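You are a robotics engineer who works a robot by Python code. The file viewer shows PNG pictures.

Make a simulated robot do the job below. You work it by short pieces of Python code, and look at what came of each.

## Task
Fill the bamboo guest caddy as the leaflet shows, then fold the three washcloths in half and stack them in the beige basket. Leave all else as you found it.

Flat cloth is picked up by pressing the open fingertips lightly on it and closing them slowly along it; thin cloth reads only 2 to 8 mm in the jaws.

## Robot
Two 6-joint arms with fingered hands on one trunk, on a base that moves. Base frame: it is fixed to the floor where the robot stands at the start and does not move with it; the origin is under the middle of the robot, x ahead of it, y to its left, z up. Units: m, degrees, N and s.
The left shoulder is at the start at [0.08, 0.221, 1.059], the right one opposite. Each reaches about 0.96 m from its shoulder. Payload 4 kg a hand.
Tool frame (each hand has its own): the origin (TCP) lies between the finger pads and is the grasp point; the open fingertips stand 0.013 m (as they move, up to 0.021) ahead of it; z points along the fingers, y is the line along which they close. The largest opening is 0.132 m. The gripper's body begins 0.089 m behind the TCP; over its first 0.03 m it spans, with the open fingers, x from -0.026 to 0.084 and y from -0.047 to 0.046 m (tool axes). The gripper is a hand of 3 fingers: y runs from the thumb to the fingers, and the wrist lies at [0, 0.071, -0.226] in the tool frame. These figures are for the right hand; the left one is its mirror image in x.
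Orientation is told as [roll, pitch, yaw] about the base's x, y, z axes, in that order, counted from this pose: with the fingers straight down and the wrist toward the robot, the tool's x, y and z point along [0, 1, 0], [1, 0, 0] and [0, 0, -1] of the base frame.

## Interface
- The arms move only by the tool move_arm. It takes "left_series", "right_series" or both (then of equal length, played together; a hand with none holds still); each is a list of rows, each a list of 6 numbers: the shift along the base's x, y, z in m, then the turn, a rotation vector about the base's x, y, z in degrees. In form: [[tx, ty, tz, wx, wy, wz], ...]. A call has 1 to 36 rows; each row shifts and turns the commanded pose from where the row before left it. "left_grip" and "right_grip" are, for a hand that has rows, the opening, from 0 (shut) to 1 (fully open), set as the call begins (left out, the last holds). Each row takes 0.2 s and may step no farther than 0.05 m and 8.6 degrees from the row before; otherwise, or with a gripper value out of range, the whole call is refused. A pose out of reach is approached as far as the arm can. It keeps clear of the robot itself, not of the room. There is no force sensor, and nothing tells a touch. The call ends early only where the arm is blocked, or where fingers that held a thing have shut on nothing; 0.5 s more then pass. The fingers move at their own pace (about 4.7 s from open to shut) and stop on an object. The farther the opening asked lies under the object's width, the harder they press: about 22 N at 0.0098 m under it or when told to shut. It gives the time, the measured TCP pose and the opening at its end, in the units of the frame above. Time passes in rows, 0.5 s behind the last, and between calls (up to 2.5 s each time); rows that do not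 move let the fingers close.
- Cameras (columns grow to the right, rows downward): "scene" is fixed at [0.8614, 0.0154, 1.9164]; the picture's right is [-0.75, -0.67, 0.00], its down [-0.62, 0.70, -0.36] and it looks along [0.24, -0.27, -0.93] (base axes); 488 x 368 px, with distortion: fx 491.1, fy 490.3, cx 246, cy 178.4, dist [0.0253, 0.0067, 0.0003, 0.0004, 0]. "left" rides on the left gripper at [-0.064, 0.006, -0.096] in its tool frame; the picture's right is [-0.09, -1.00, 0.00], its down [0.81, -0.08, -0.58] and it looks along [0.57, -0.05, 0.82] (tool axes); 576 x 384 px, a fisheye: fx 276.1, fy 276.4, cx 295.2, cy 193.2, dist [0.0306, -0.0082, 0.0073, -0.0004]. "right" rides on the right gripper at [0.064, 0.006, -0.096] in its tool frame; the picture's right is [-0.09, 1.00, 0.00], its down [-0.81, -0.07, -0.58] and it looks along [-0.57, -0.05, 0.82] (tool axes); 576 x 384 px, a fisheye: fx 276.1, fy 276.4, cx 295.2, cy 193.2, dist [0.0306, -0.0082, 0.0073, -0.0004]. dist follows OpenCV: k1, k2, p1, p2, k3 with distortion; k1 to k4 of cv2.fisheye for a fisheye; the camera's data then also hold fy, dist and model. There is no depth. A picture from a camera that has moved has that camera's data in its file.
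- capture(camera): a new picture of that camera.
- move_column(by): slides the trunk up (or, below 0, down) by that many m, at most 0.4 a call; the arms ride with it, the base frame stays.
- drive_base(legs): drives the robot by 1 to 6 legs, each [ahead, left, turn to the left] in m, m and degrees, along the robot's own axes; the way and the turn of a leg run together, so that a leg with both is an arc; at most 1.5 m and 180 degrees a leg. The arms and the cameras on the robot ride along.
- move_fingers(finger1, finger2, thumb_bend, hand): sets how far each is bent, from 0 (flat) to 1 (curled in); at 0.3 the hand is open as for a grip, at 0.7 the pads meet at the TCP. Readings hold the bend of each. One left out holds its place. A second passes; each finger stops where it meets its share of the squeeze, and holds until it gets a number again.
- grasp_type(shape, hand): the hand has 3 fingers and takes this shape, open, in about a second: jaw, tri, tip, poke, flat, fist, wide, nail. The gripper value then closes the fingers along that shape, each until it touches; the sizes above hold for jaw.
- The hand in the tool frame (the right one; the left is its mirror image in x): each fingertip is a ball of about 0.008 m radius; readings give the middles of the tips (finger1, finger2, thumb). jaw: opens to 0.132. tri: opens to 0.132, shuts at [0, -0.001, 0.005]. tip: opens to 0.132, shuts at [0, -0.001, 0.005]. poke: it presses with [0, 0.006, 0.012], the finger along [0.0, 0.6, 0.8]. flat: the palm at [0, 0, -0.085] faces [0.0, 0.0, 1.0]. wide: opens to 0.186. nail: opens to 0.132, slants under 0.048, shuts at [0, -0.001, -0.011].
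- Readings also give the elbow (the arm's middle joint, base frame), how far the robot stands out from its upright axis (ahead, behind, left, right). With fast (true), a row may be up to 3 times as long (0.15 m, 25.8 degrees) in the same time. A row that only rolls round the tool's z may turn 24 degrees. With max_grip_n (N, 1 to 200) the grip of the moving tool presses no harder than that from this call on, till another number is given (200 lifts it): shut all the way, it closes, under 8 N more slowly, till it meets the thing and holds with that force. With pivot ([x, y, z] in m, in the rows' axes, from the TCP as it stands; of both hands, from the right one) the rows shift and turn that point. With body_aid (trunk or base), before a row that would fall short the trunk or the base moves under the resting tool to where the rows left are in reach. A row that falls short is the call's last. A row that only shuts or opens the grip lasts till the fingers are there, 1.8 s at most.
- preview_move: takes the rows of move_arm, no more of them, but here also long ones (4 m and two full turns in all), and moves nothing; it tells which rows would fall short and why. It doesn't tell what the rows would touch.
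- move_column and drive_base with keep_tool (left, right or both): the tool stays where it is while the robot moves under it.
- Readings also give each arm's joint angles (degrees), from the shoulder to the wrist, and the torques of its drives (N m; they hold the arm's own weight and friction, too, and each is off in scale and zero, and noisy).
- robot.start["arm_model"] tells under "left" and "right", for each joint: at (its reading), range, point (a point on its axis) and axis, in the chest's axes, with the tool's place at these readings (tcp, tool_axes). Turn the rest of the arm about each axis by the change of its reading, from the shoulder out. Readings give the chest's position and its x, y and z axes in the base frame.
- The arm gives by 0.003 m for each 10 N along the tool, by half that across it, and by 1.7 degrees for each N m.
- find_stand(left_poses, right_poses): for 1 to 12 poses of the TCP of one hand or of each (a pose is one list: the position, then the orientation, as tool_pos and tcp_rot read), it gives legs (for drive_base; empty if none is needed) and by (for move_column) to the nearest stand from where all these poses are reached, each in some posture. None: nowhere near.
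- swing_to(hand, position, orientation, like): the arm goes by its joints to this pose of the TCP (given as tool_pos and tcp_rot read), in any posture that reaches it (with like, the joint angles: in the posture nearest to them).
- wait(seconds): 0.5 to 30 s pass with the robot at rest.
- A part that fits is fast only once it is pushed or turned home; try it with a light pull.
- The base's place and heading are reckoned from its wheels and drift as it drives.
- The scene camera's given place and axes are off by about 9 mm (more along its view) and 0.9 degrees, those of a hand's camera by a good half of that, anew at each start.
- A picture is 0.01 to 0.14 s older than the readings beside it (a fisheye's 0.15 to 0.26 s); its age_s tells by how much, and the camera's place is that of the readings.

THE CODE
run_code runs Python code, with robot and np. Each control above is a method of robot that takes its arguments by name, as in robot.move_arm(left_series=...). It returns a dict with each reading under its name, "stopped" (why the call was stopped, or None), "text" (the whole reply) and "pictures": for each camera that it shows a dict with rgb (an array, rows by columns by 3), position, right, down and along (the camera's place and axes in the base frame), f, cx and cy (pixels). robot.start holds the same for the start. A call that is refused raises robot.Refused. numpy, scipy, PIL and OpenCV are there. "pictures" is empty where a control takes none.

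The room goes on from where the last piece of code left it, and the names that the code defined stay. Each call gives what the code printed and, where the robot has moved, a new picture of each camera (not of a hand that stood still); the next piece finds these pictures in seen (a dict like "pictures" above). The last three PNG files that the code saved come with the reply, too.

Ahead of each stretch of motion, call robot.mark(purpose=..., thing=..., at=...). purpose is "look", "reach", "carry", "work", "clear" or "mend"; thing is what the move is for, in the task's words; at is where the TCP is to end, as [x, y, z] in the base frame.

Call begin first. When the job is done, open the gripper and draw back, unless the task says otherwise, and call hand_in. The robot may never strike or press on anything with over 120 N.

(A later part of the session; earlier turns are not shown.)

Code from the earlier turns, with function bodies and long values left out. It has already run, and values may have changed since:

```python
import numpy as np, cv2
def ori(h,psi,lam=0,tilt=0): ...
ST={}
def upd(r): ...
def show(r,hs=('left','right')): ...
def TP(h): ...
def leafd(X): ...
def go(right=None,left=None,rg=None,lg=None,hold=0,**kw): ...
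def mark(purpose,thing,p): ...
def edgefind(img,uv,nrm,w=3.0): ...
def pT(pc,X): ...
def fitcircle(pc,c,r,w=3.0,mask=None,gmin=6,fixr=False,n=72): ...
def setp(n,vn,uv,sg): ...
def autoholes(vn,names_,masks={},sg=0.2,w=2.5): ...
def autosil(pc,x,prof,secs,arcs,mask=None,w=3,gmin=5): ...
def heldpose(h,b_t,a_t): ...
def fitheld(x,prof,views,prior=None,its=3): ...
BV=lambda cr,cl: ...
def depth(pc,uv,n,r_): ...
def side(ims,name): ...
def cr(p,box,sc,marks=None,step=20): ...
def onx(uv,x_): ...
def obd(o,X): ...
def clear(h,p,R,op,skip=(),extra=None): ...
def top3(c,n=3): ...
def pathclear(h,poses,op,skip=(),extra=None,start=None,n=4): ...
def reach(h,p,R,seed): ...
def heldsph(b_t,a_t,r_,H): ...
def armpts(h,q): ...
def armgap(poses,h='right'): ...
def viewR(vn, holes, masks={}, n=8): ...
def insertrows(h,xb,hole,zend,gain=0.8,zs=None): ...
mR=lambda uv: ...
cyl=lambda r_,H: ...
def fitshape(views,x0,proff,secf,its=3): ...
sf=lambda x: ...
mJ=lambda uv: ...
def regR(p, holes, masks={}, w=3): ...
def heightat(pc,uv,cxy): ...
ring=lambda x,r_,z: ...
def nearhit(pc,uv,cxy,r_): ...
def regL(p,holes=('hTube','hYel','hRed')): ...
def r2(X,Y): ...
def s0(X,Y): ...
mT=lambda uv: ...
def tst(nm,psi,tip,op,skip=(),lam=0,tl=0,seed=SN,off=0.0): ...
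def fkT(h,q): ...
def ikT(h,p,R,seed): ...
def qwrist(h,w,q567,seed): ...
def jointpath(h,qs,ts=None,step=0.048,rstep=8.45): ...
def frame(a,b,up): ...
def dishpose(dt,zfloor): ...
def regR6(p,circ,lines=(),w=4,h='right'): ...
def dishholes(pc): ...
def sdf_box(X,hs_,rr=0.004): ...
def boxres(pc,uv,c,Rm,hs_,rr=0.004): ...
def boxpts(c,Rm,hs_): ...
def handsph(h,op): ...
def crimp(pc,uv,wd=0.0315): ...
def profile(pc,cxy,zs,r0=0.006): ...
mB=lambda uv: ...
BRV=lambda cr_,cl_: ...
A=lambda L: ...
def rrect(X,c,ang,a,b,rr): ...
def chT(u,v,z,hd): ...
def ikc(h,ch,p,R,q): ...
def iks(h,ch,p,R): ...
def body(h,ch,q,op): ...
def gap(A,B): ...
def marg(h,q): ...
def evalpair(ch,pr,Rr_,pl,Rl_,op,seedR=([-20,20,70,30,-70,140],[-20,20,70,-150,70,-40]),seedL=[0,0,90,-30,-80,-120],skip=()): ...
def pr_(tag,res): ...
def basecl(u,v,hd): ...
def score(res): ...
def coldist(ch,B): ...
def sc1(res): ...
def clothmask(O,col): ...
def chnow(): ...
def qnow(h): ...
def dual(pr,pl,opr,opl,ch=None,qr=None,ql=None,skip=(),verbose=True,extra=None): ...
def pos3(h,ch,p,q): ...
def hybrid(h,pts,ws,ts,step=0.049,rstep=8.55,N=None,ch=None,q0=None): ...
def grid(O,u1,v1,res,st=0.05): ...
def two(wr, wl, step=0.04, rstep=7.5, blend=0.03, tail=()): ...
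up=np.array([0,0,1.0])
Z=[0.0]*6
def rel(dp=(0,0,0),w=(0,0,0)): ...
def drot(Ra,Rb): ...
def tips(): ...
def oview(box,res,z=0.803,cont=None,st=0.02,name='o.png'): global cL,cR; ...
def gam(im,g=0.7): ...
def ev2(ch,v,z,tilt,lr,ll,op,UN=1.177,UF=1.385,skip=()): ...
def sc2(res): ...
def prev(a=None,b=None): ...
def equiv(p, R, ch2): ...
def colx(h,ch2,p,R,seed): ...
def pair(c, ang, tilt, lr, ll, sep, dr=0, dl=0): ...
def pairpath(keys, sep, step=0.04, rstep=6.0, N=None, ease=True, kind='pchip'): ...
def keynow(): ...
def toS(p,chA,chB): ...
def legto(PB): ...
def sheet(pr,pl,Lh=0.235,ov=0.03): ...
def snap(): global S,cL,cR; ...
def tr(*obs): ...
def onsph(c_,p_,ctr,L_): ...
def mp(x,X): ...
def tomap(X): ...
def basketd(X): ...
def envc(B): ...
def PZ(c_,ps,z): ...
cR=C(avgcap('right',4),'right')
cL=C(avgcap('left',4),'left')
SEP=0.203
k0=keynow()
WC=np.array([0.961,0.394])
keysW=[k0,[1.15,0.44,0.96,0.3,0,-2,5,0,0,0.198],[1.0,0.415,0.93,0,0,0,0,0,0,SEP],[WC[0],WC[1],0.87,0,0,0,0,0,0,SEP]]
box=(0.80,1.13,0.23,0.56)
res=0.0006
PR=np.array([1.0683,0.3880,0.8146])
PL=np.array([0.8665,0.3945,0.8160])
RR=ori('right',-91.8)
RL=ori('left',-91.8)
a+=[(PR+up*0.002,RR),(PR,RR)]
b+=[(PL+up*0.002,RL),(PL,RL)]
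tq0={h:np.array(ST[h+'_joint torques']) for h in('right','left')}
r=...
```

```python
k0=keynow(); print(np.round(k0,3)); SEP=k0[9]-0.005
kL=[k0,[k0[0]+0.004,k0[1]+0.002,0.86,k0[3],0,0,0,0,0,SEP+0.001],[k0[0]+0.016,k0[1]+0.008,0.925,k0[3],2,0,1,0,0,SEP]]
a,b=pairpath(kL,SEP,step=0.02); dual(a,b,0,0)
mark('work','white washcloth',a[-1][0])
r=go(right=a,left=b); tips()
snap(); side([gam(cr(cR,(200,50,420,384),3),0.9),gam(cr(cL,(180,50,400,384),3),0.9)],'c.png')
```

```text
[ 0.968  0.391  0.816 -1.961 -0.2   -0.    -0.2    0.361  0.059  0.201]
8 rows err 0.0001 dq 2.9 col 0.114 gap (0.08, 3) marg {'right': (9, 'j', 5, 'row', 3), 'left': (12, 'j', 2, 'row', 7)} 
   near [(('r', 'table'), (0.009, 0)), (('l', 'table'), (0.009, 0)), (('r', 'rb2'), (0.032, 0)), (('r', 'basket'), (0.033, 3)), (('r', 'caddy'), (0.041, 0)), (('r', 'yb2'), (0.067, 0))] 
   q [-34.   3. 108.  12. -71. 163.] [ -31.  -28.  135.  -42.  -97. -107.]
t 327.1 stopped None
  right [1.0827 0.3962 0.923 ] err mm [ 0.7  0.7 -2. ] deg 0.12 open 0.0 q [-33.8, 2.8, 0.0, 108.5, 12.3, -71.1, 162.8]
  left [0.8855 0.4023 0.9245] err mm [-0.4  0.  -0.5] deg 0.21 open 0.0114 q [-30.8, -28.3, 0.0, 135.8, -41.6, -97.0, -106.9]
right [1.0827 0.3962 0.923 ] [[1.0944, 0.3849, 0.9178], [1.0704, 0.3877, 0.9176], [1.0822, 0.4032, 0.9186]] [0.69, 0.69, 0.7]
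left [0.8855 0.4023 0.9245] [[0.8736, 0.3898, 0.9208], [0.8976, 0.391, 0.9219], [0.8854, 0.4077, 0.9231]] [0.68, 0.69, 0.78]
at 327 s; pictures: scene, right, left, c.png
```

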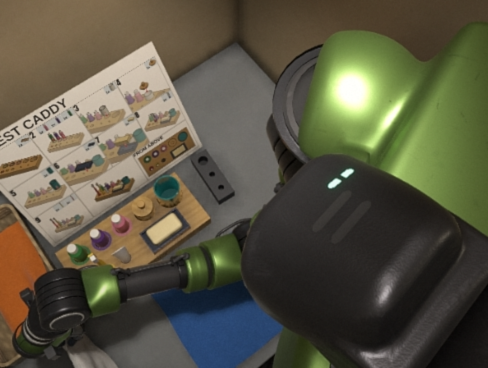

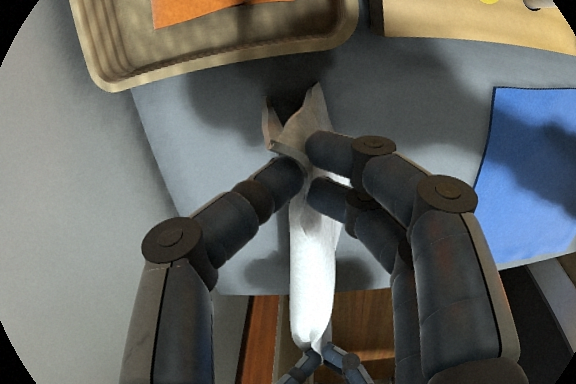

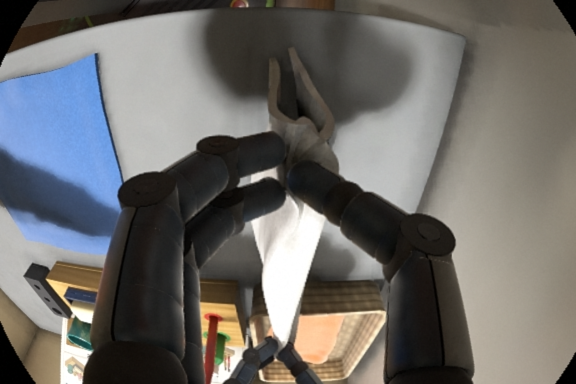

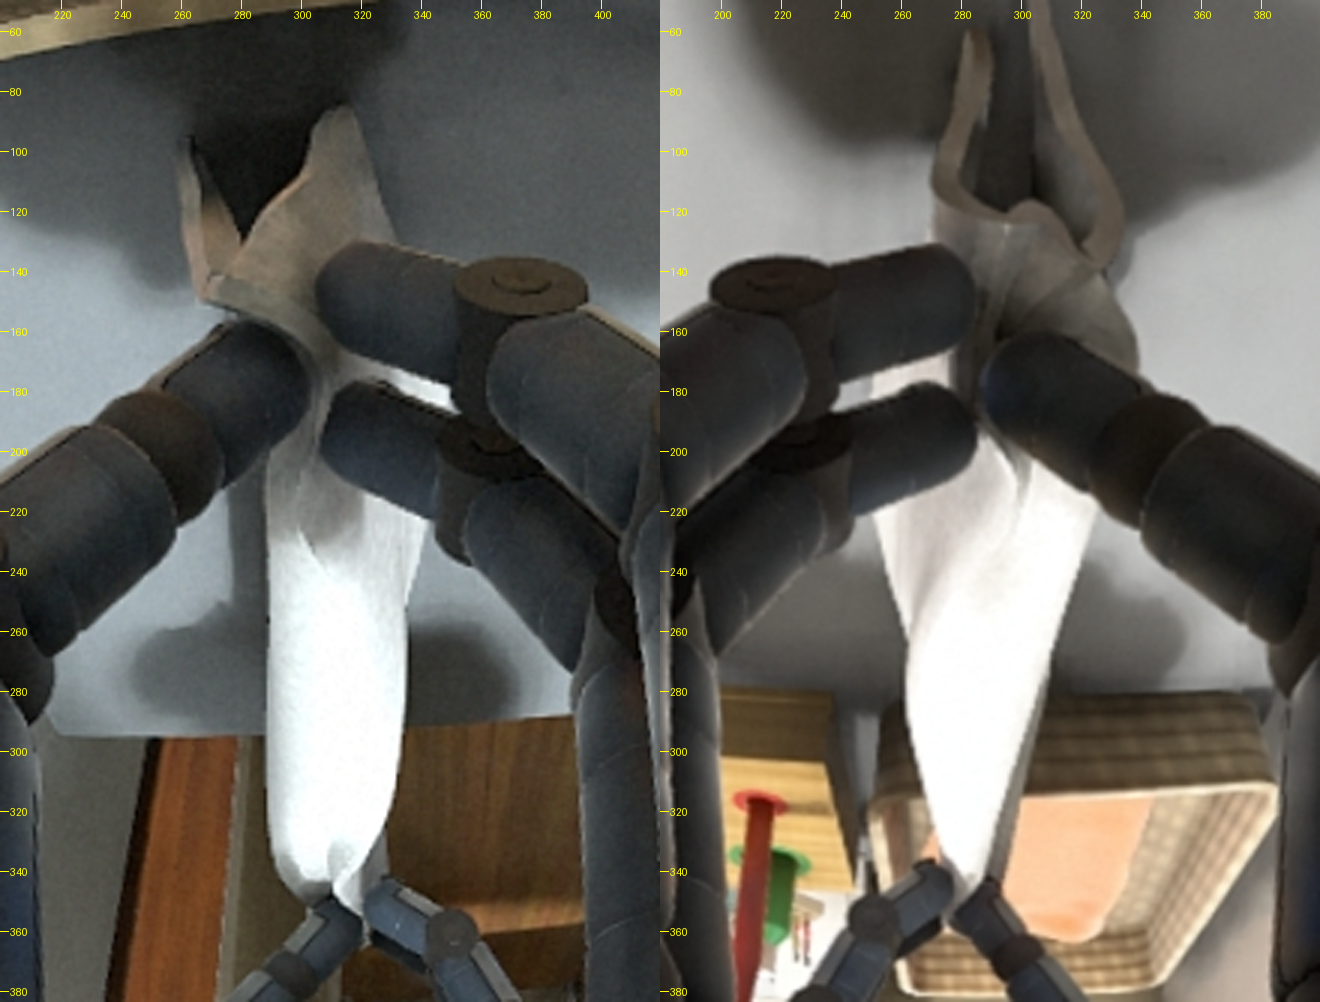

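```python
print(PZ(cR,[(262,96),(313,85)],0.806),PZ(cL,[(285,57),(306,46)],0.806))
print(onsph(cR,(262,96),TP('right')[0]-up*0.005,0.116),onsph(cL,(306,46),TP('left')[0]-up*0.005,0.112))
k0=keynow(); print(np.round(k0,3)); SEP=0.196; UW=1.280
kL=[k0,[0.998,0.42,0.985,-1.5,8,-1,3,0,0,SEP],[1.07,0.45,1.005,-0.5,15,-1,6,0,0,SEP],[1.21,0.478,1.005,0.6,21,-2,9,0,0,SEP],[UW,0.488,0.985,0.6,24,-2,10,0,0,SEP],[UW,0.492,0.955,0.6,25,-2,10,0,0,SEP],[UW,0.507,0.945,0.6,27,-2,10,0,0,SEP]]
a,b=pairpath(kL,SEP,step=0.032,rstep=5); qr_,ql_=dual(a,b,0,0); prev(a,b)
for dv in (-0.015,0.025):
    print('sheet',[min(envc(sheet(x[0]+[0,dv,0],y[0]+[0,dv,0],Lh=0.118)).items(),key=lambda kv:kv[1])[1].round(3) for x,y in zip(a,b)])
kC=[kL[-1],[UW,0.503,0.925,0.6,25,-2,10,0,0,SEP],[UW,0.475,0.905,0.6,14,-2,9,0,0,SEP],[UW,0.435,0.875,0.6,-2,-2,7,0,0,0.198],[UW,0.411,0.853,0.6,-9,-2,6,0,0,0.199],[UW,0.407,0.840,0.6,-10,-2,5,0,0,0.2]]
a3,b3=pairpath(kC,SEP,step=0.013,rstep=4.5); dual(a3,b3,0,0,qr=qr_,ql=ql_)
```

```text
[[1.088, 0.427], [1.092, 0.386]] [[0.852, 0.395], [0.843, 0.411]]
([array([1.143, 0.387, 1.017]), array([1.088, 0.427, 0.806])], 0.01223) ([array([0.823, 0.396, 1.012]), array([0.842, 0.41 , 0.817])], 0.00968)
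[ 0.984  0.399  0.924 -1.761  1.9    0.1    1.    -0.135 -0.27   0.197]
16 rows err 0.0002 dq 7.1 col 0.088 gap (0.037, 13) marg {'right': (9, 'j', 5, 'row', 1), 'left': (5, 'j', 2, 'row', 2)} 
   near [(('l', 'wallL'), (0.014, 15)), (('r', 'wallL'), (0.016, 15)), (('r', 'back'), (0.028, 15)), (('r', 'leaf'), (0.035, 15)), (('r', 'rb2'), (0.055, 0)), (('r', 'basket'), (0.069, 0))] 
   q [ -6.  33.  60.  58. -52. 111.] [-32.  14.  88. -66. -87. -94.]
every row is in reach
sheet [np.float64(0.003), np.float64(0.001), np.float64(-0.002), np.float64(0.013), np.float64(0.02), np.float64(0.023), np.float64(0.023), np.float64(0.023), np.float64(0.023), np.float64(0.024), np.float64(0.023), np.float64(0.02), np.float64(0.015), np.float64(0.007), np.float64(0.007), np.float64(0.007)]
sheet [np.float64(0.002), np.float64(0.0), np.float64(-0.003), np.float64(0.013), np.float64(0.02), np.float64(0.023), np.float64(0.023), np.float64(0.023), np.float64(0.023), np.float64(0.023), np.float64(0.023), np.float64(0.02), np.float64(0.016), np.float64(0.006), np.float64(0.003), np.float64(-0.006)]
14 rows err 0.0001 dq 5.1 col 0.167 gap (0.039, 0) marg {'right': (38, 'j', 2, 'row', 13), 'left': (27, 'j', 4, 'row', 9)} 
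   near [(('l', 'basket'), (0.007, 13)), (('r', 'basket'), (0.008, 13)), (('l', 'wallL'), (0.014, 0)), (('r', 'wallL'), (0.016, 0)), (('r', 'leaf'), (0.023, 13)), (('r', 'table'), (0.026, 13))] 
   q [ -9.  40.  40.  23. -59. 126.] [-28.  15.  80. -29. -86. -97.]
at 329 s; pictures: scene
```

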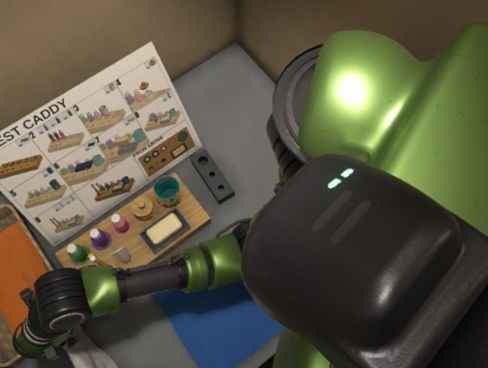

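```python
kL=[k0,[0.992,0.42,0.985,-1.5,8,-1,3,0,0,SEP],[1.07,0.45,1.005,-0.5,15,-1,6,0,0,SEP],[1.21,0.472,1.005,0.6,20,-2,9,0,0,SEP],[UW,0.478,0.985,0.6,22,-2,10,0,0,SEP],[UW,0.484,0.957,0.6,24,-2,10,0,0,SEP],[UW,0.506,0.948,0.6,27,-2,10,0,0,SEP]]
a,b=pairpath(kL,SEP,step=0.03,rstep=5); dual(a,b,0,0)
mark('carry','white washcloth',a[-1][0])
r=go(right=a,left=b); tips()
snap(); snap(); side([gam(cr(cR,(220,0,520,260),2.6),0.8),gam(cr(cL,(70,0,370,260),2.6),0.8)],'c.png')
```

```text
17 rows err 0.0001 dq 6.8 col 0.086 gap (0.036, 14) marg {'right': (9, 'j', 5, 'row', 2), 'left': (5, 'j', 2, 'row', 2)} 
   near [(('l', 'wallL'), (0.015, 16)), (('r', 'wallL'), (0.017, 16)), (('r', 'back'), (0.028, 16)), (('r', 'leaf'), (0.037, 16)), (('r', 'rb2'), (0.054, 0)), (('r', 'basket'), (0.068, 0))] 
   q [ -6.  33.  60.  58. -53. 111.] [-32.  14.  88. -66. -88. -94.]
t 334.0 stopped None
  right [1.3775 0.507  0.9484] err mm [-0.5 -0.   0.4] deg 0.47 open 0.0 q [-6.0, 31.6, 0.0, 62.7, 57.6, -53.2, 112.2]
  left [1.1818 0.5052 0.9475] err mm [-0.2  0.3 -0.5] deg 0.29 open 0.0108 q [-32.7, 13.5, 0.0, 89.6, -66.5, -87.8, -94.2]
right [1.3775 0.507  0.9484] [[1.3895, 0.5003, 0.9396], [1.3658, 0.5012, 0.9393], [1.3767, 0.5152, 0.9474]] [0.69, 0.69, 0.7]
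left [1.1818 0.5052 0.9475] [[1.1713, 0.4953, 0.9375], [1.1953, 0.4967, 0.9425], [1.1811, 0.5115, 0.9496]] [0.69, 0.69, 0.77]
at 334 s; pictures: scene, right, left, c.png
```

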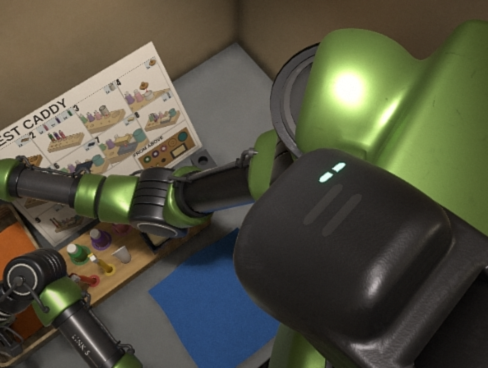

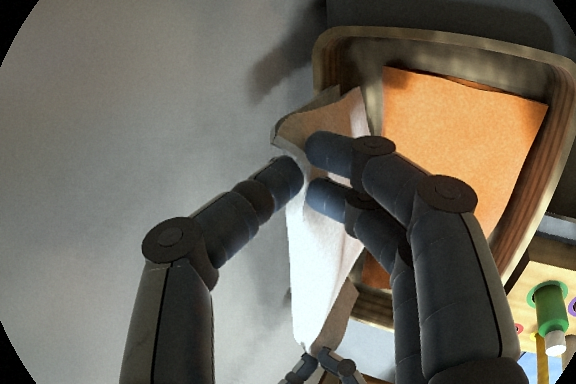

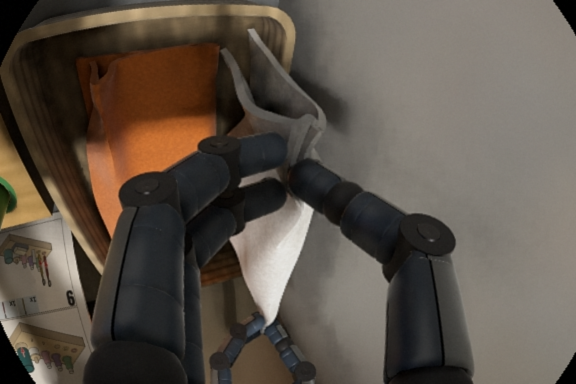

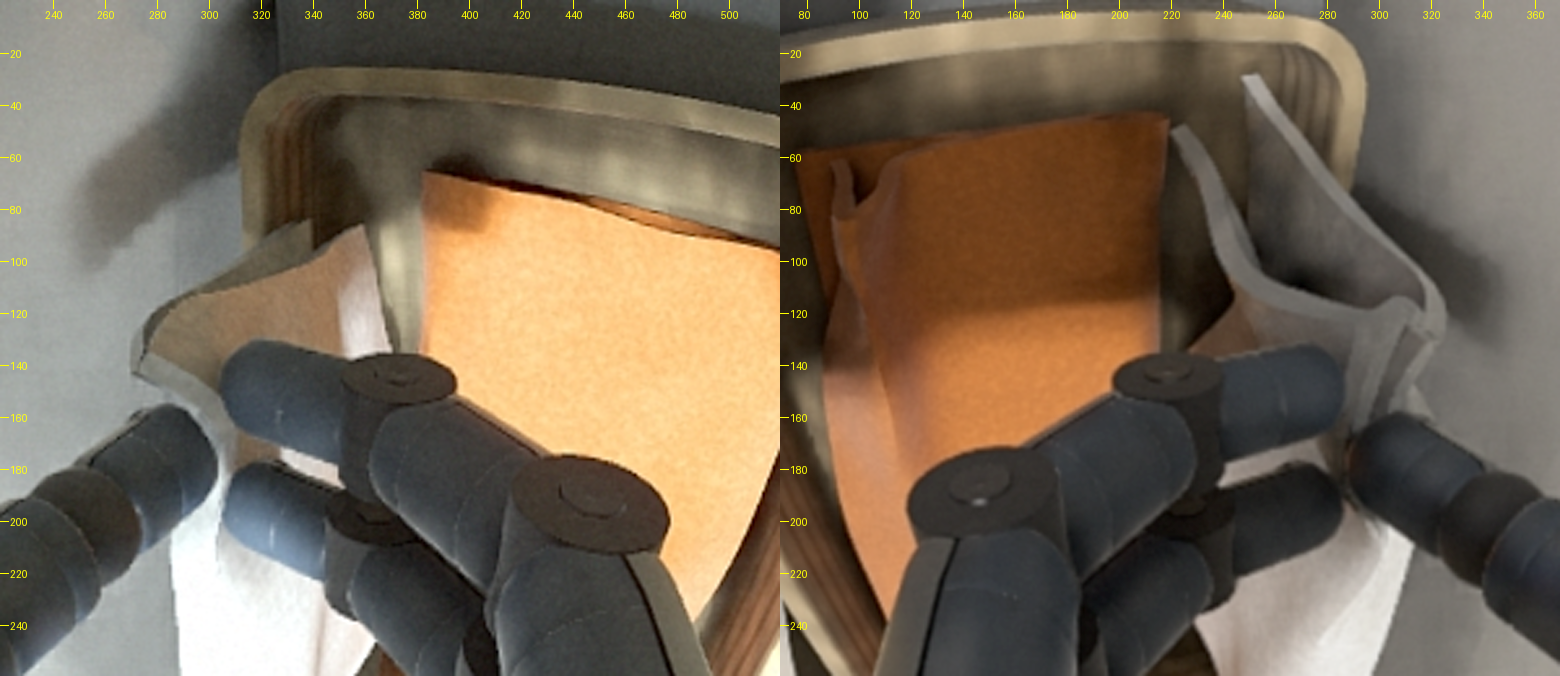

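```python
print(PZ(cR,[(359,86),(339,84),(370,130)],0.835),PZ(cL,[(222,48),(250,28)],0.835))
k0=keynow()
kC=[k0,[UW,0.503,0.926,0.6,25,-2,10,0,0,SEP],[UW,0.477,0.903,0.6,15,-2,9,0,0,SEP],[UW,0.438,0.873,0.6,-1,-2,7,0,0,0.197],[UW,0.412,0.853,0.6,-9,-2,6,0,0,0.198],[UW,0.407,0.842,0.6,-10,-2,5,0,0,0.199]]
a3,b3=pairpath(kC,SEP,step=0.014,rstep=4.5); dual(a3,b3,0,0); prev(a3,b3)
mark('carry','white washcloth',a3[-1][0])
r=go(right=a3,left=b3); tips()
snap(); side([gam(cr(cR,(60,0,460,300),2),0.7),gam(cr(cL,(130,0,530,300),2),0.7)],'c.png')
```

```text
[[1.392, 0.514], [1.392, 0.53], [1.358, 0.504]] [[1.159, 0.499], [1.144, 0.517]]
13 rows err 0.0002 dq 4.9 col 0.167 gap (0.039, 0) marg {'right': (40, 'j', 2, 'row', 12), 'left': (27, 'j', 4, 'row', 7)} 
   near [(('r', 'basket'), (0.008, 12)), (('l', 'basket'), (0.008, 12)), (('l', 'wallL'), (0.015, 0)), (('r', 'wallL'), (0.017, 0)), (('r', 'leaf'), (0.024, 12)), (('r', 'back'), (0.028, 12))] 
   q [ -9.  39.  42.  23. -60. 127.] [-28.  15.  81. -29. -87. -97.]
every row is in reach
t 337.2 stopped None
  right [1.3796 0.4082 0.8421] err mm [0.1 0.1 0.1] deg 0.31 open 0.0 q [-8.7, 38.8, 0.0, 43.7, 22.2, -61.1, 127.3]
  left [1.1808 0.4059 0.8433] err mm [ 0.3 -0.1  1.3] deg 0.27 open 0.0093 q [-28.3, 15.0, 0.0, 81.5, -29.0, -87.5, -97.5]
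right [1.3796 0.4082 0.8421] [[1.3916, 0.3962, 0.8392], [1.3678, 0.3982, 0.8383], [1.3801, 0.4138, 0.8373]] [0.68, 0.69, 0.7]
left [1.1808 0.4059 0.8433] [[1.1691, 0.3921, 0.8408], [1.1932, 0.3948, 0.8419], [1.1807, 0.4101, 0.8411]] [0.68, 0.68, 0.76]
at 337 s; pictures: scene, right, left, c.png
```

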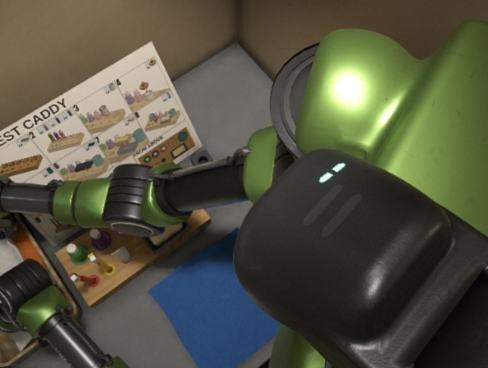

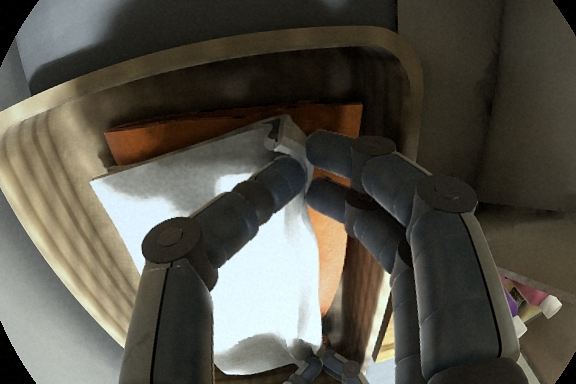

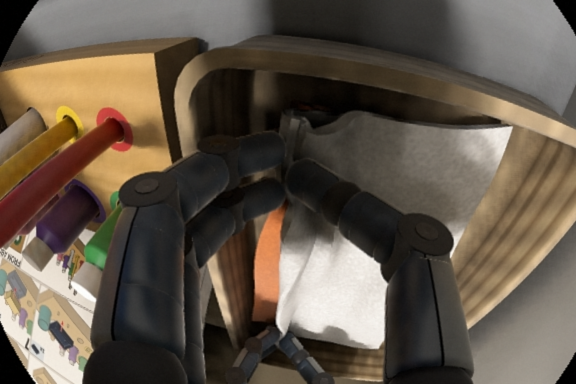

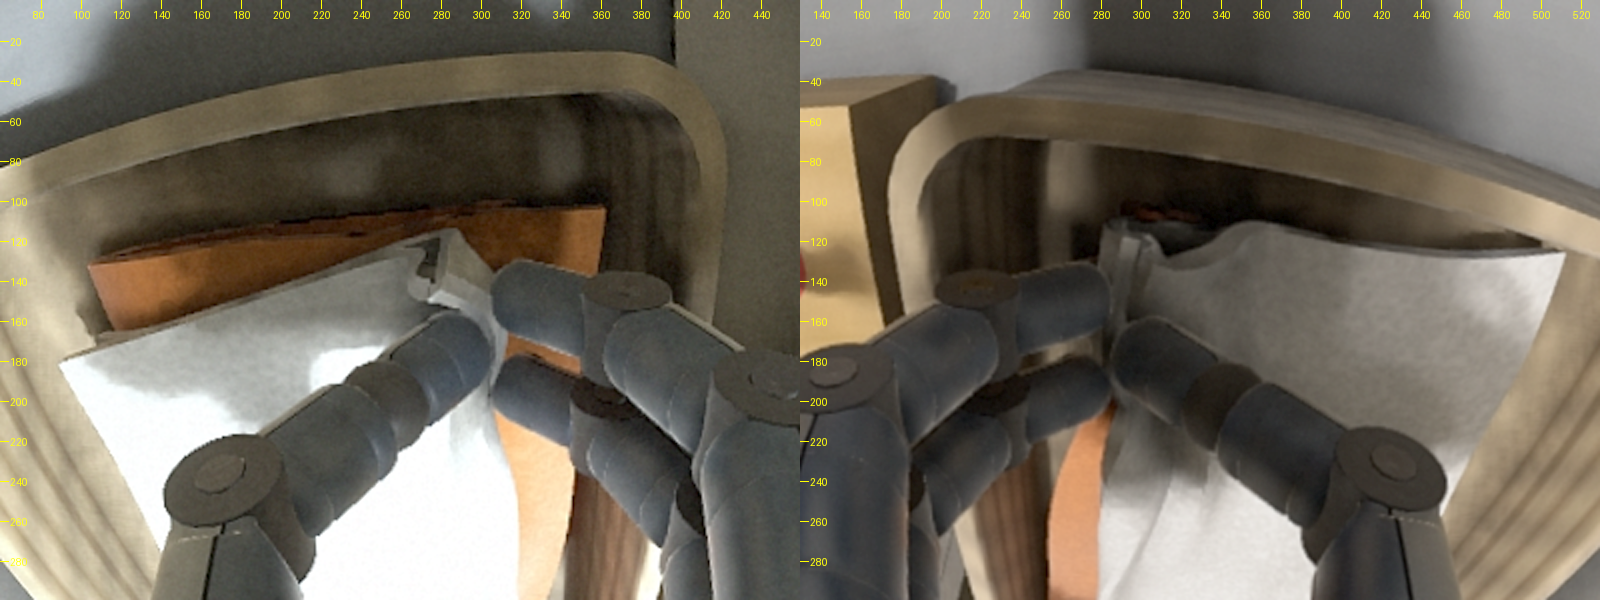

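```python
k0=keynow(); pr0,Rr0=TP('right'); pl0,Rl0=TP('left')
d=[np.array([0,0.0015,0.003]),np.array([0,0.003,0.005]),np.array([0,0.0035,0.007])]
k1=list(k0); k1[1]+=0.0035; k1[2]+=0.007
keysR=[k1,[UW,0.41,0.865,0.6,-9,-2,5,0,0,0.199],[UW-0.004,0.42,0.90,0.6,-6,-2,6,0,0,0.199],[1.262,0.44,0.95,0.6,0,-3,8,0,0,0.2]]
a,b=pairpath(keysR,SEP,step=0.02)
a=[(pr0+x,Rr0) for x in d]+a; b=[(pl0+x,Rl0) for x in d]+b
dual(a[1:],b[1:],0.017,0.021)
mark('clear','white washcloth',a[-1][0])
r=go(right=a,left=b,rg=0.017/0.132,lg=0.021/0.132); tips()
box=(1.12,1.45,0.34,0.56); res=0.0005
oview(box,res,z=0.82,st=0.02)
side([gam(cr(cR,(130,0,480,320),2.3),0.8),gam(cr(cL,(110,0,460,320),2.3),0.8)],'c.png')
```

```text
10 rows err 0.0002 dq 4.6 col 0.170 gap (0.041, 4) marg {'right': (39, 'j', 5, 'row', 9), 'left': (18, 'j', 4, 'row', 9)} 
   near [(('l', 'basket'), (0.008, 0)), (('r', 'basket'), (0.009, 0)), (('r', 'leaf'), (0.019, 3)), (('r', 'back'), (0.027, 0)), (('r', 'table'), (0.032, 0)), (('l', 'table'), (0.032, 0))] 
   q [-10.  33.  69.  26. -72. 133.] [ -29.   13.  101.  -39.  -97. -105.]
t 340.0 stopped None
  right [1.3621 0.4404 0.95  ] err mm [ 0.1 -0.7  0. ] deg 0.52 open 0.0181 q [-9.8, 32.6, 0.0, 70.9, 25.5, -72.3, 133.9]
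  left [1.1619 0.439  0.9487] err mm [-0.1  0.  -1.3] deg 0.25 open 0.0213 q [-28.8, 12.4, 0.0, 101.2, -39.0, -97.1, -105.5]
right [1.3621 0.4404 0.95  ] [[1.3744, 0.4231, 0.9459], [1.3502, 0.4231, 0.9442], [1.363, 0.4579, 0.9452]] [0.65, 0.65, 0.64]
left [1.1619 0.439  0.9487] [[1.1515, 0.4197, 0.943], [1.1747, 0.4198, 0.9447], [1.1626, 0.4578, 0.9442]] [0.64, 0.64, 0.63]
at 340 s; pictures: scene, right, left, o.png, c.png
```

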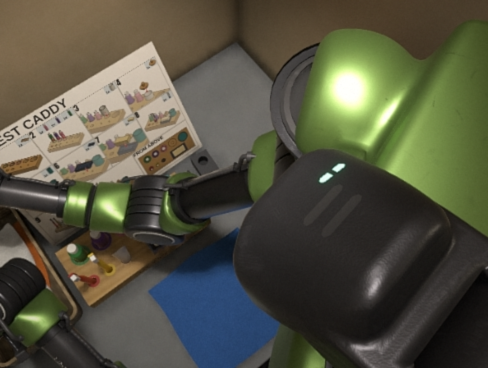

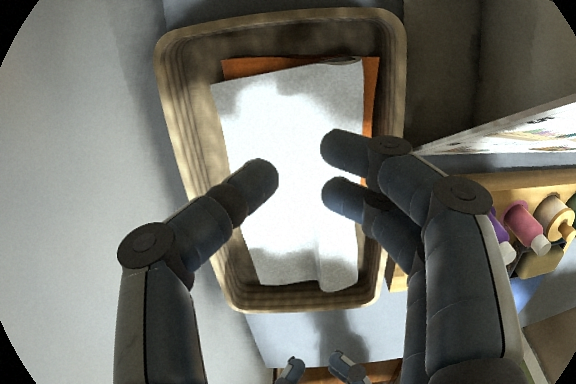

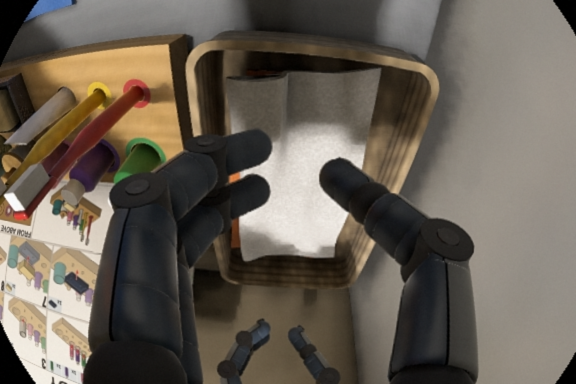

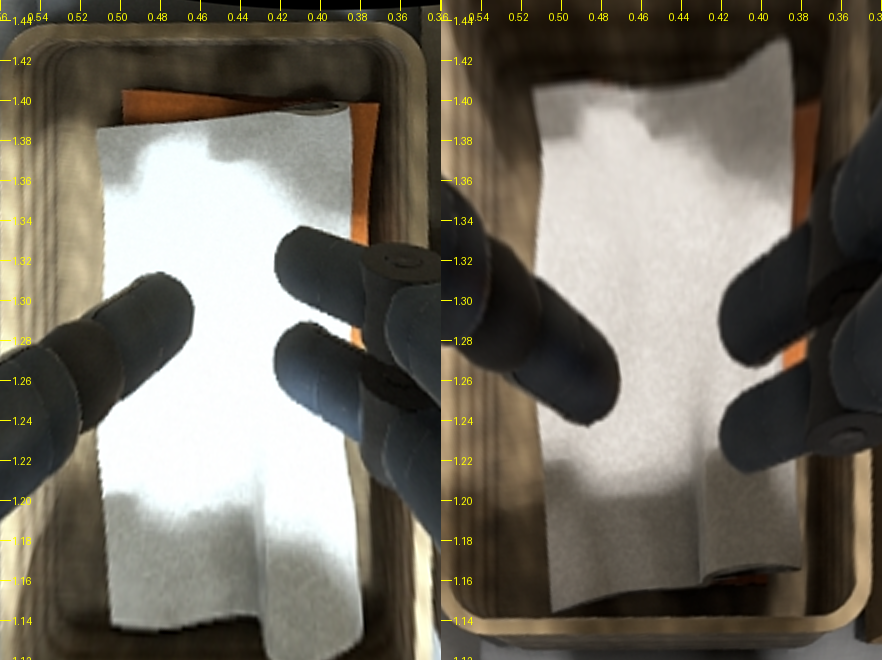

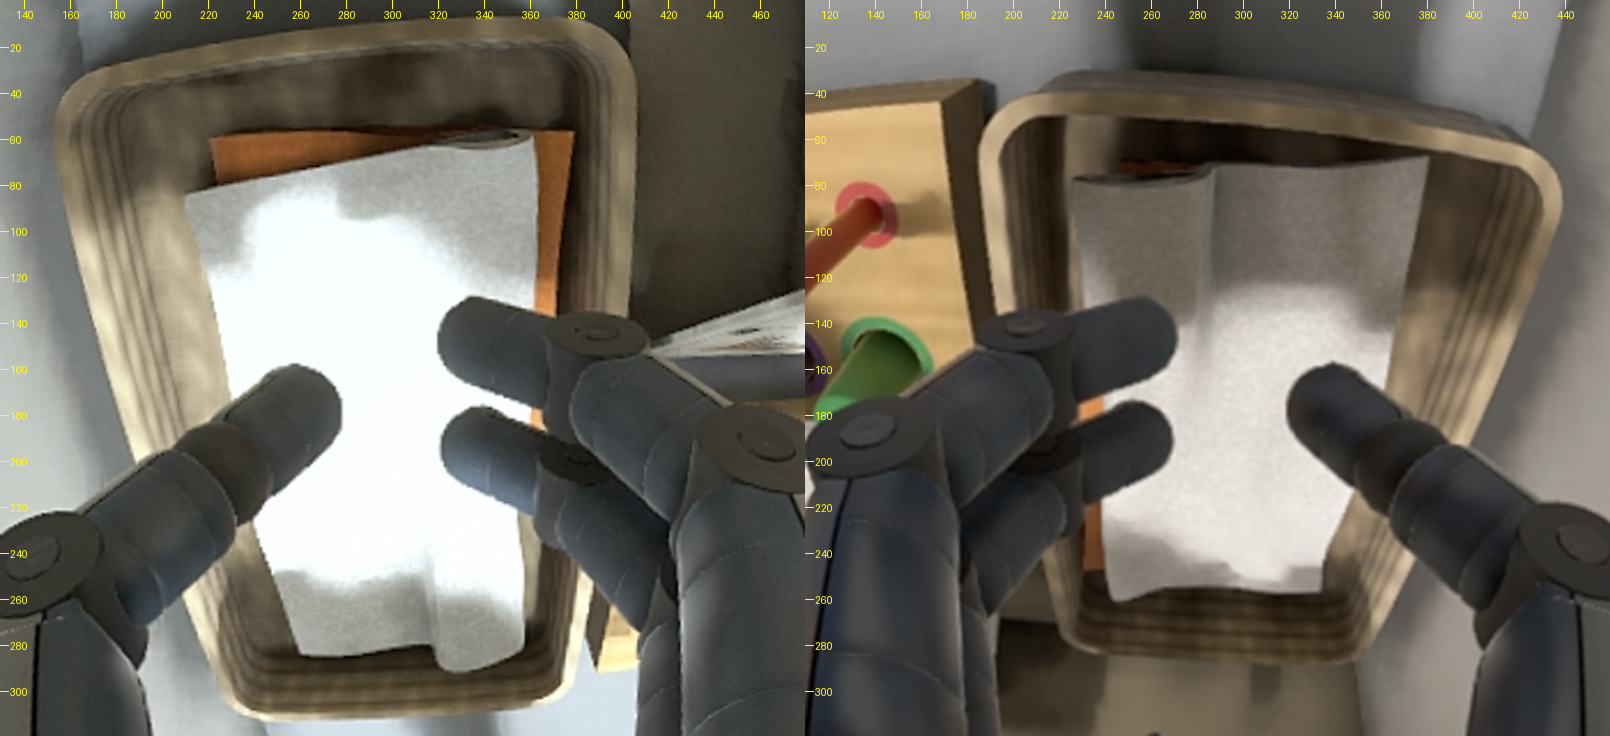

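```python
ch=chnow(); print(ch[0])
PRb=np.array([1.069,0.100,0.815]); PLb=np.array([0.867,0.105,0.816])
for dz in (0.08,0.11,0.15):
    c2=(ch[0]+up*dz,ch[1])
    for dl,tl in ((0,0),(-10,0)):
        for z_ in (0,0.05):
            pr_(('dz',dz,dl,z_),evalpair(c2,PRb+up*z_,ori('right',-91.5),PLb+up*z_,ori('left',-91.5+dl,0,tl),0.042,seedR=([0,0,100,40,-70,100],),seedL=[-80,0,80,-20,-100,-30]))
```

```text
[0.758  0.0809 1.4297]
('dz', 0.08, 0, 0) er=0.0 el=0.0 qr=[2, -34, 107, 40, -54, 107] ql=[-93, -7, 88, -24, -114, -38] mr=32 ml=1 gap=0.024 colR=0.048 colL=0.074 R=('soap', 0.035) L=('wallL', 0.165)
('dz', 0.08, 0, 0.05) er=0.0 el=0.038 qr=[2, -36, 117, 37, -60, 113] ql=[-93, -9, 98, -26, -115, -42] mr=30 ml=0 gap=0.016 colR=0.048 colL=0.073 R=('dish', 0.05) L=('wallL', 0.156)
('dz', 0.08, -10, 0) er=0.0 el=0.0 qr=[2, -34, 107, 40, -54, 107] ql=[-95, -8, 89, -28, -110, -46] mr=32 ml=5 gap=0.033 colR=0.048 colL=0.065 R=('soap', 0.035) L=('wallL', 0.158)
('dz', 0.08, -10, 0.05) er=0.0 el=0.013 qr=[2, -36, 117, 37, -60, 113] ql=[-95, -10, 99, -30, -115, -50] mr=30 ml=0 gap=0.026 colR=0.048 colL=0.065 R=('dish', 0.05) L=('wallL', 0.149)
('dz', 0.11, 0, 0) er=0.0 el=0.0 qr=[2, -32, 100, 42, -51, 104] ql=[-93, -6, 81, -23, -109, -36] mr=34 ml=6 gap=0.03 colR=0.049 colL=0.074 R=('soap', 0.035) L=('wallL', 0.172)
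('dz', 0.11, 0, 0.05) er=0.0 el=0.01 qr=[2, -35, 111, 39, -57, 110] ql=[-93, -8, 92, -24, -115, -40] mr=31 ml=0 gap=0.021 colR=0.048 colL=0.074 R=('dish', 0.05) L=('wallL', 0.161)
('dz', 0.11, -10, 0) er=0.0 el=0.0 qr=[2, -32, 100, 42, -51, 104] ql=[-95, -7, 82, -27, -105, -44] mr=34 ml=10 gap=0.039 colR=0.049 colL=0.065 R=('soap', 0.035) L=('wallL', 0.166)
('dz', 0.11, -10, 0.05) er=0.0 el=0.0 qr=[2, -35, 111, 39, -57, 110] ql=[-95, -9, 93, -29, -113, -48] mr=31 ml=2 gap=0.03 colR=0.048 colL=0.065 R=('dish', 0.05) L=('wallL', 0.154)
('dz', 0.15, 0, 0) er=0.0 el=0.0 qr=[2, -29, 91, 46, -47, 98] ql=[-93, -3, 71, -22, -102, -33] mr=37 ml=13 gap=0.039 colR=0.05 colL=0.074 R=('soap', 0.035) L=('wallL', 0.177)
('dz', 0.15, 0, 0.05) er=0.0 el=0.0 qr=[2, -32, 102, 41, -52, 105] ql=[-93, -6, 84, -23, -110, -37] mr=34 ml=5 gap=0.028 colR=0.049 colL=0.074 R=('dish', 0.05) L=('wallL', 0.17)
('dz', 0.15, -10, 0) er=0.0 el=0.0 qr=[2, -29, 91, 46, -47, 98] ql=[-95, -4, 72, -26, -99, -40] mr=37 ml=12 gap=0.048 colR=0.05 colL=0.065 R=('soap', 0.035) L=('wallL', 0.175)
('dz', 0.15, -10, 0.05) er=0.0 el=0.0 qr=[2, -32, 102, 41, -52, 105] ql=[-95, -7, 85, -27, -107, -44] mr=34 ml=8 gap=0.037 colR=0.049 colL=0.065 R=('dish', 0.05) L=('wallL', 0.163)
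at 340 s; pictures: none, as the robot has not moved
```

```python
SEP=0.202; DZ=0.15; c2=(ch[0]+up*DZ,ch[1]); k0=keynow(); k1=list(k0); k1[2]+=DZ
BCc=np.array([0.968,0.1025])
keysW=[k1,[1.14,0.37,1.085,0,8,-2,6,0,-3,0.201],[1.01,0.24,0.975,-1,6,0,3,0,-6,SEP],[0.972,0.14,0.895,-1.5,2,0,1,0,-4,SEP],[BCc[0],BCc[1],0.855,-1.5,0,0,0,0,-3,SEP]]
a,b=pairpath(keysW,SEP,step=0.042); qr_,ql_=dual(a,b,0.042,0.042,ch=c2)
kD=[keysW[-1],[BCc[0],BCc[1],0.815,-1.5,0,0,0,0,-3,SEP]]
a2,b2=pairpath(kD,SEP,step=0.03); qr2,ql2=dual(a2,b2,0.042,0.042,ch=c2,qr=qr_,ql=ql_)
kL=[kD[-1],[BCc[0]+0.002,BCc[1]+0.012,0.86,-1.5,1,0,1,0,-3,0.198],[0.975,0.17,0.93,-1.5,6,0,3,0,-3,0.197],[0.985,0.30,1.03,-1,11,-1,5,0,-2,0.197],[1.04,0.43,1.125,-0.5,15,-1,6,0,0,0.197],[1.12,0.46,1.155,0,18,-2,8,0,0,0.197]]
a3,b3=pairpath(kL,SEP,step=0.036); dual(a3,b3,0,0,ch=c2,qr=qr2,ql=ql2)
print('sheet',[min(envc(sheet(x[0],y[0],Lh=0.118)).items(),key=lambda kv:kv[1])[1].round(3) for x,y in zip(a3,b3)])
dn=lambda ps:[(p_-up*DZ,R_) for p_,R_ in ps]
print(len(a+a2+a3)); prev(dn(a+a2+a3)[:36],dn(b+b2+b3)[:36])
```

```text
16 rows err 0.0002 dq 9.3 col 0.049 gap (0.033, 15) marg {'right': (33, 'j', 5, 'row', 6), 'left': (1, 'j', 4, 'row', 11)} 
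   near [(('r', 'rb2'), (0.014, 8)), (('r', 'yb2'), (0.019, 8)), (('l', 'table'), (0.042, 15)), (('r', 'table'), (0.043, 15)), (('r', 'caddy'), (0.048, 15)), (('r', 'dish'), (0.05, 14))] 
   q [  2. -32. 100.  42. -51. 104.] [ -94.   -6.   81.  -24. -108.  -38.]
4 rows err 0.0001 dq 3.5 col 0.049 gap (0.035, 0) marg {'right': (35, 'j', 1, 'row', 0), 'left': (9, 'j', 4, 'row', 0)} 
   near [(('r', 'table'), (0.003, 3)), (('l', 'table'), (0.003, 3)), (('r', 'soap'), (0.035, 3)), (('r', 'caddy'), (0.045, 2)), (('r', 'dish'), (0.047, 3)), (('r', 'tum'), (0.058, 3))] 
   q [  2. -29.  91.  46. -47.  98.] [ -94.   -3.   71.  -23. -101.  -35.]
18 rows err 0.0252 dq 8.1 col 0.050 gap (0.038, 1) marg {'right': (19, 'j', 5, 'row', 13), 'left': (0, 'j', 4, 'row', 3)} 
   near [(('r', 'table'), (0.013, 0)), (('l', 'table'), (0.013, 0)), (('r', 'caddy'), (0.045, 0)), (('r', 'soap'), (0.045, 0)), (('r', 'dish'), (0.049, 0)), (('l', 'wallL'), (0.049, 17))] 
   q [-18.  15. 102.  31. -67. 145.] [ -33.   -6.  127.  -58.  -99. -111.]
sheet [np.float64(0.027), np.float64(0.027), np.float64(0.025), np.float64(0.023), np.float64(0.02), np.float64(0.017), np.float64(0.024), np.float64(0.04), np.float64(0.034), np.float64(0.023), np.float64(0.026), np.float64(0.043), np.float64(0.065), np.float64(0.089), np.float64(0.096), np.float64(0.085), np.float64(0.08), np.float64(0.078)]
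38
left hand would fall short: row 25, 26, 27 (row 25: joint 5 at its end (1 is at the shoulder); short by 0.034 m and 2.0 degrees; another posture of the arm reaches the last pose; with body_aid the robot looks for a place from which the rows are in reach)
at 340 s; pictures: scene
```

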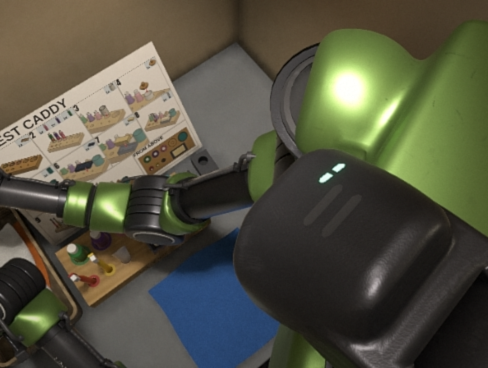

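```python
for tl,dl,ll in ((0,0,0),(-8,0,0),(0,-12,0),(0,0,10),(-8,-10,8),(-14,-8,8)):
    o=[]
    for u_,v_,z_ in ((0.868,0.13,0.87),(0.868,0.17,0.91),(0.868,0.22,0.94),(0.875,0.28,0.98),(0.89,0.36,1.04),(0.93,0.42,1.11)):
        q,e=ikc('left',c2,(u_,v_,z_),ori('left',-91+dl,ll,tl),[-70,-10,100,-30,-100,-50]); q2,e2=ikc('right',c2,(u_+0.197,v_,z_),ori('right',-91,0,tl),[0,-20,100,30,-60,120])
        o.append((round(q[4]),round(q[2]),round(e,3),round(q2[5]),round(float(gap(body('right',c2,q2,0)[0],body('left',c2,q,0)[0])),3)))
    print(tl,dl,ll,o)
```

```text
0 0 0 [(-110, 87, np.float64(0.0), 115, 0.04), (-113, 100, np.float64(0.0), 131, 0.051), (-112, 109, np.float64(0.0), 144, 0.062), (-108, 119, np.float64(0.0), 152, 0.07), (-101, 130, np.float64(0.0), 159, 0.075), (-104, 135, np.float64(0.0), 159, 0.074)]
-8 0 0 [(-103, 92, np.float64(0.0), 131, 0.051), (-106, 104, np.float64(0.0), 142, 0.059), (-105, 113, np.float64(0.0), 151, 0.068), (-102, 122, np.float64(0.0), 157, 0.074), (-98, 131, np.float64(0.0), 161, 0.076), (-106, 135, np.float64(0.0), 161, 0.075)]
0 -12 0 [(-105, 89, np.float64(0.0), 115, 0.051), (-108, 101, np.float64(0.0), 131, 0.065), (-106, 111, np.float64(0.0), 144, 0.076), (-101, 121, np.float64(0.0), 152, 0.083), (-93, 131, np.float64(0.0), 159, 0.089), (-96, 137, np.float64(0.0), 159, 0.088)]
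0 0 10 [(-108, 89, np.float64(0.0), 115, 0.07), (-110, 102, np.float64(0.0), 131, 0.084), (-108, 112, np.float64(0.0), 144, 0.098), (-103, 122, np.float64(0.0), 152, 0.105), (-91, 133, np.float64(0.0), 159, 0.111), (-94, 139, np.float64(0.0), 159, 0.109)]
-8 -10 8 [(-96, 95, np.float64(0.0), 131, 0.087), (-97, 107, np.float64(0.0), 142, 0.096), (-94, 115, np.float64(0.0), 151, 0.105), (-88, 125, np.float64(0.0), 157, 0.111), (-82, 134, np.float64(0.0), 161, 0.115), (-92, 139, np.float64(0.0), 161, 0.113)]
-14 -8 8 [(-90, 97, np.float64(0.0), 140, 0.09), (-92, 108, np.float64(0.0), 148, 0.097), (-89, 117, np.float64(0.0), 155, 0.104), (-84, 125, np.float64(0.0), 160, 0.109), (-84, 134, np.float64(0.0), 163, 0.112), (-96, 137, np.float64(0.0), 162, 0.11)]
at 340 s; pictures: none, as the robot has not moved
```

```python
keysW=[k1,[1.12,0.41,1.09,0,0,-2,7,0,-3,0.201],[0.985,0.30,1.015,-1,-5,-1,6,0,-6,SEP],[0.965,0.17,0.925,-1.5,-6,0,4,0,-5,SEP],[BCc[0],BCc[1]+0.008,0.858,-1.5,-1,0,1,0,-3,SEP]]
a,b=pairpath(keysW,SEP,step=0.044); qr_,ql_=dual(a,b,0.042,0.042,ch=c2)
kD=[keysW[-1],[BCc[0],BCc[1],0.815,-1.5,0,0,0,0,-3,SEP]]
a2,b2=pairpath(kD,SEP,step=0.03); qr2,ql2=dual(a2,b2,0.042,0.042,ch=c2,qr=qr_,ql=ql_)
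kL=[kD[-1],[BCc[0],BCc[1]+0.008,0.86,-1.5,-3,0,2,0,-3,0.198],[0.968,0.15,0.935,-1.5,-7,0,5,0,-3,0.197],[0.972,0.29,1.03,-1,-4,-1,7,0,-2,0.197],[1.03,0.425,1.125,-0.5,8,-1,8,0,0,0.197],[1.12,0.46,1.155,0,17,-2,8,0,0,0.197]]
a3,b3=pairpath(kL,SEP,step=0.04); dual(a3,b3,0,0,ch=c2,qr=qr2,ql=ql2)
print('sheet',[min(envc(sheet(x[0],y[0],Lh=0.118)).items(),key=lambda kv:kv[1])[1].round(3).item() for x,y in zip(a3,b3)])
print(len(a+a2+a3)); prev(dn(a+a2+a3)[:36],dn(b+b2+b3)[:36])
```

```text
16 rows err 0.0002 dq 12.5 col 0.059 gap (0.042, 15) marg {'right': (15, 'j', 5, 'row', 8), 'left': (8, 'j', 4, 'row', 13)} 
   near [(('r', 'table'), (0.045, 15)), (('l', 'table'), (0.045, 15)), (('l', 'wallL'), (0.047, 0)), (('r', 'caddy'), (0.048, 15)), (('r', 'wallL'), (0.05, 0)), (('r', 'rb2'), (0.05, 7))] 
   q [ -1. -31. 101.  39. -50. 109.] [ -93.   -8.   84.  -25. -107.  -38.]
4 rows err 0.0002 dq 4.4 col 0.050 gap (0.042, 2) marg {'right': (35, 'j', 1, 'row', 0), 'left': (9, 'j', 4, 'row', 0)} 
   near [(('r', 'table'), (0.003, 3)), (('l', 'table'), (0.003, 3)), (('r', 'soap'), (0.035, 3)), (('r', 'caddy'), (0.045, 2)), (('r', 'dish'), (0.047, 3)), (('r', 'tum'), (0.058, 3))] 
   q [  2. -29.  91.  46. -47.  98.] [ -94.   -3.   71.  -23. -101.  -35.]
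17 rows err 0.0001 dq 12.8 col 0.053 gap (0.042, 0) marg {'right': (12, 'j', 5, 'row', 10), 'left': (6, 'j', 4, 'row', 4)} 
   near [(('r', 'table'), (0.014, 0)), (('l', 'table'), (0.014, 0)), (('r', 'caddy'), (0.045, 0)), (('r', 'soap'), (0.046, 0)), (('l', 'wallL'), (0.048, 16)), (('r', 'dish'), (0.049, 0))] 
   q [-19.  15. 102.  30. -68. 146.] [ -33.   -6.  128.  -57.  -99. -112.]
sheet [0.027, 0.028, 0.028, 0.028, 0.027, 0.031, 0.043, 0.051, 0.039, 0.034, 0.043, 0.061, 0.085, 0.098, 0.086, 0.08, 0.078]
37
every row is in reach
at 340 s; pictures: scene
```

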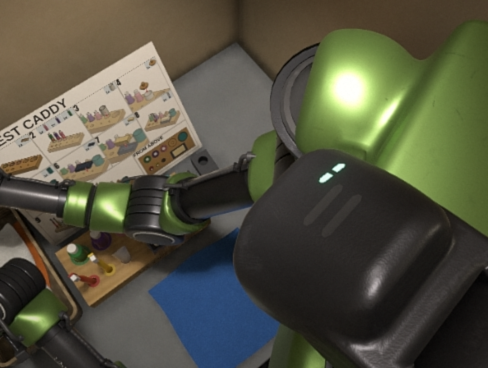

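```python
mark('reach','blue washcloth',PRb)
r=upd(robot.move_column(by=DZ)); show(r)
keysW[0]=keynow(); print(np.round(keysW[0],3),chnow()[0])
a,b=pairpath(keysW,SEP,step=0.04); dual(a,b,0.042,0.042)
r=go(right=a,left=b,rg=0.042/0.132,lg=0.042/0.132); tips()
box=(0.80,1.13,-0.06,0.27); res=0.0006
oview(box,res,z=0.803,st=0.02)
```

```text
t 342.3 stopped None
left [1.2225, 0.2198, 1.0978] [8.0, 0.1, -100.1] open 0.0213 q [-28.8, 12.3, 0.0, 101.0, -39.0, -97.0, -105.4]
right [1.4193, 0.1846, 1.0992] [3.4, -0.2, -100.1] open 0.0181 q [-9.8, 32.6, 0.0, 70.7, 25.5, -72.2, 133.8]
base [0.7534, -0.0601, 26.4] chest [0.7598, -0.0587, 1.5799] out [0.77, 0.29, 0.32, 0.3]
[ 1.262  0.44   1.098  0.359 -0.05  -3.4    8.     0.053  0.027  0.2  ] [0.7578 0.0807 1.5799]
17 rows err 0.0001 dq 12.0 col 0.059 gap (0.042, 16) marg {'right': (15, 'j', 5, 'row', 8), 'left': (8, 'j', 4, 'row', 14)} 
   near [(('r', 'table'), (0.045, 16)), (('l', 'table'), (0.045, 16)), (('l', 'wallL'), (0.047, 0)), (('r', 'caddy'), (0.048, 16)), (('r', 'wallL'), (0.05, 0)), (('r', 'dish'), (0.05, 16))] 
   q [ -1. -31. 101.  39. -50. 109.] [ -93.   -8.   84.  -25. -107.  -38.]
t 347.1 stopped None
  right [1.069  0.108  0.8591] err mm [0.1 0.2 1.1] deg 0.30 open 0.0418 q [-1.3, -30.9, 0.0, 100.9, 39.4, -50.1, 108.8]
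  left [0.8673 0.1133 0.8589] err mm [0.2 0.2 0.9] deg 0.24 open 0.0418 q [-93.0, -8.0, 0.0, 84.4, -24.7, -106.9, -38.5]
right [1.069  0.108  0.8591] [[1.0805, 0.0788, 0.8547], [1.0565, 0.0788, 0.8546], [1.07, 0.1375, 0.855]] [0.57, 0.57, 0.57]
left [0.8673 0.1133 0.8589] [[0.8529, 0.0852, 0.8541], [0.8767, 0.0833, 0.854], [0.869, 0.143, 0.8551]] [0.58, 0.57, 0.57]
at 347 s; pictures: scene, right, left, o.png
```

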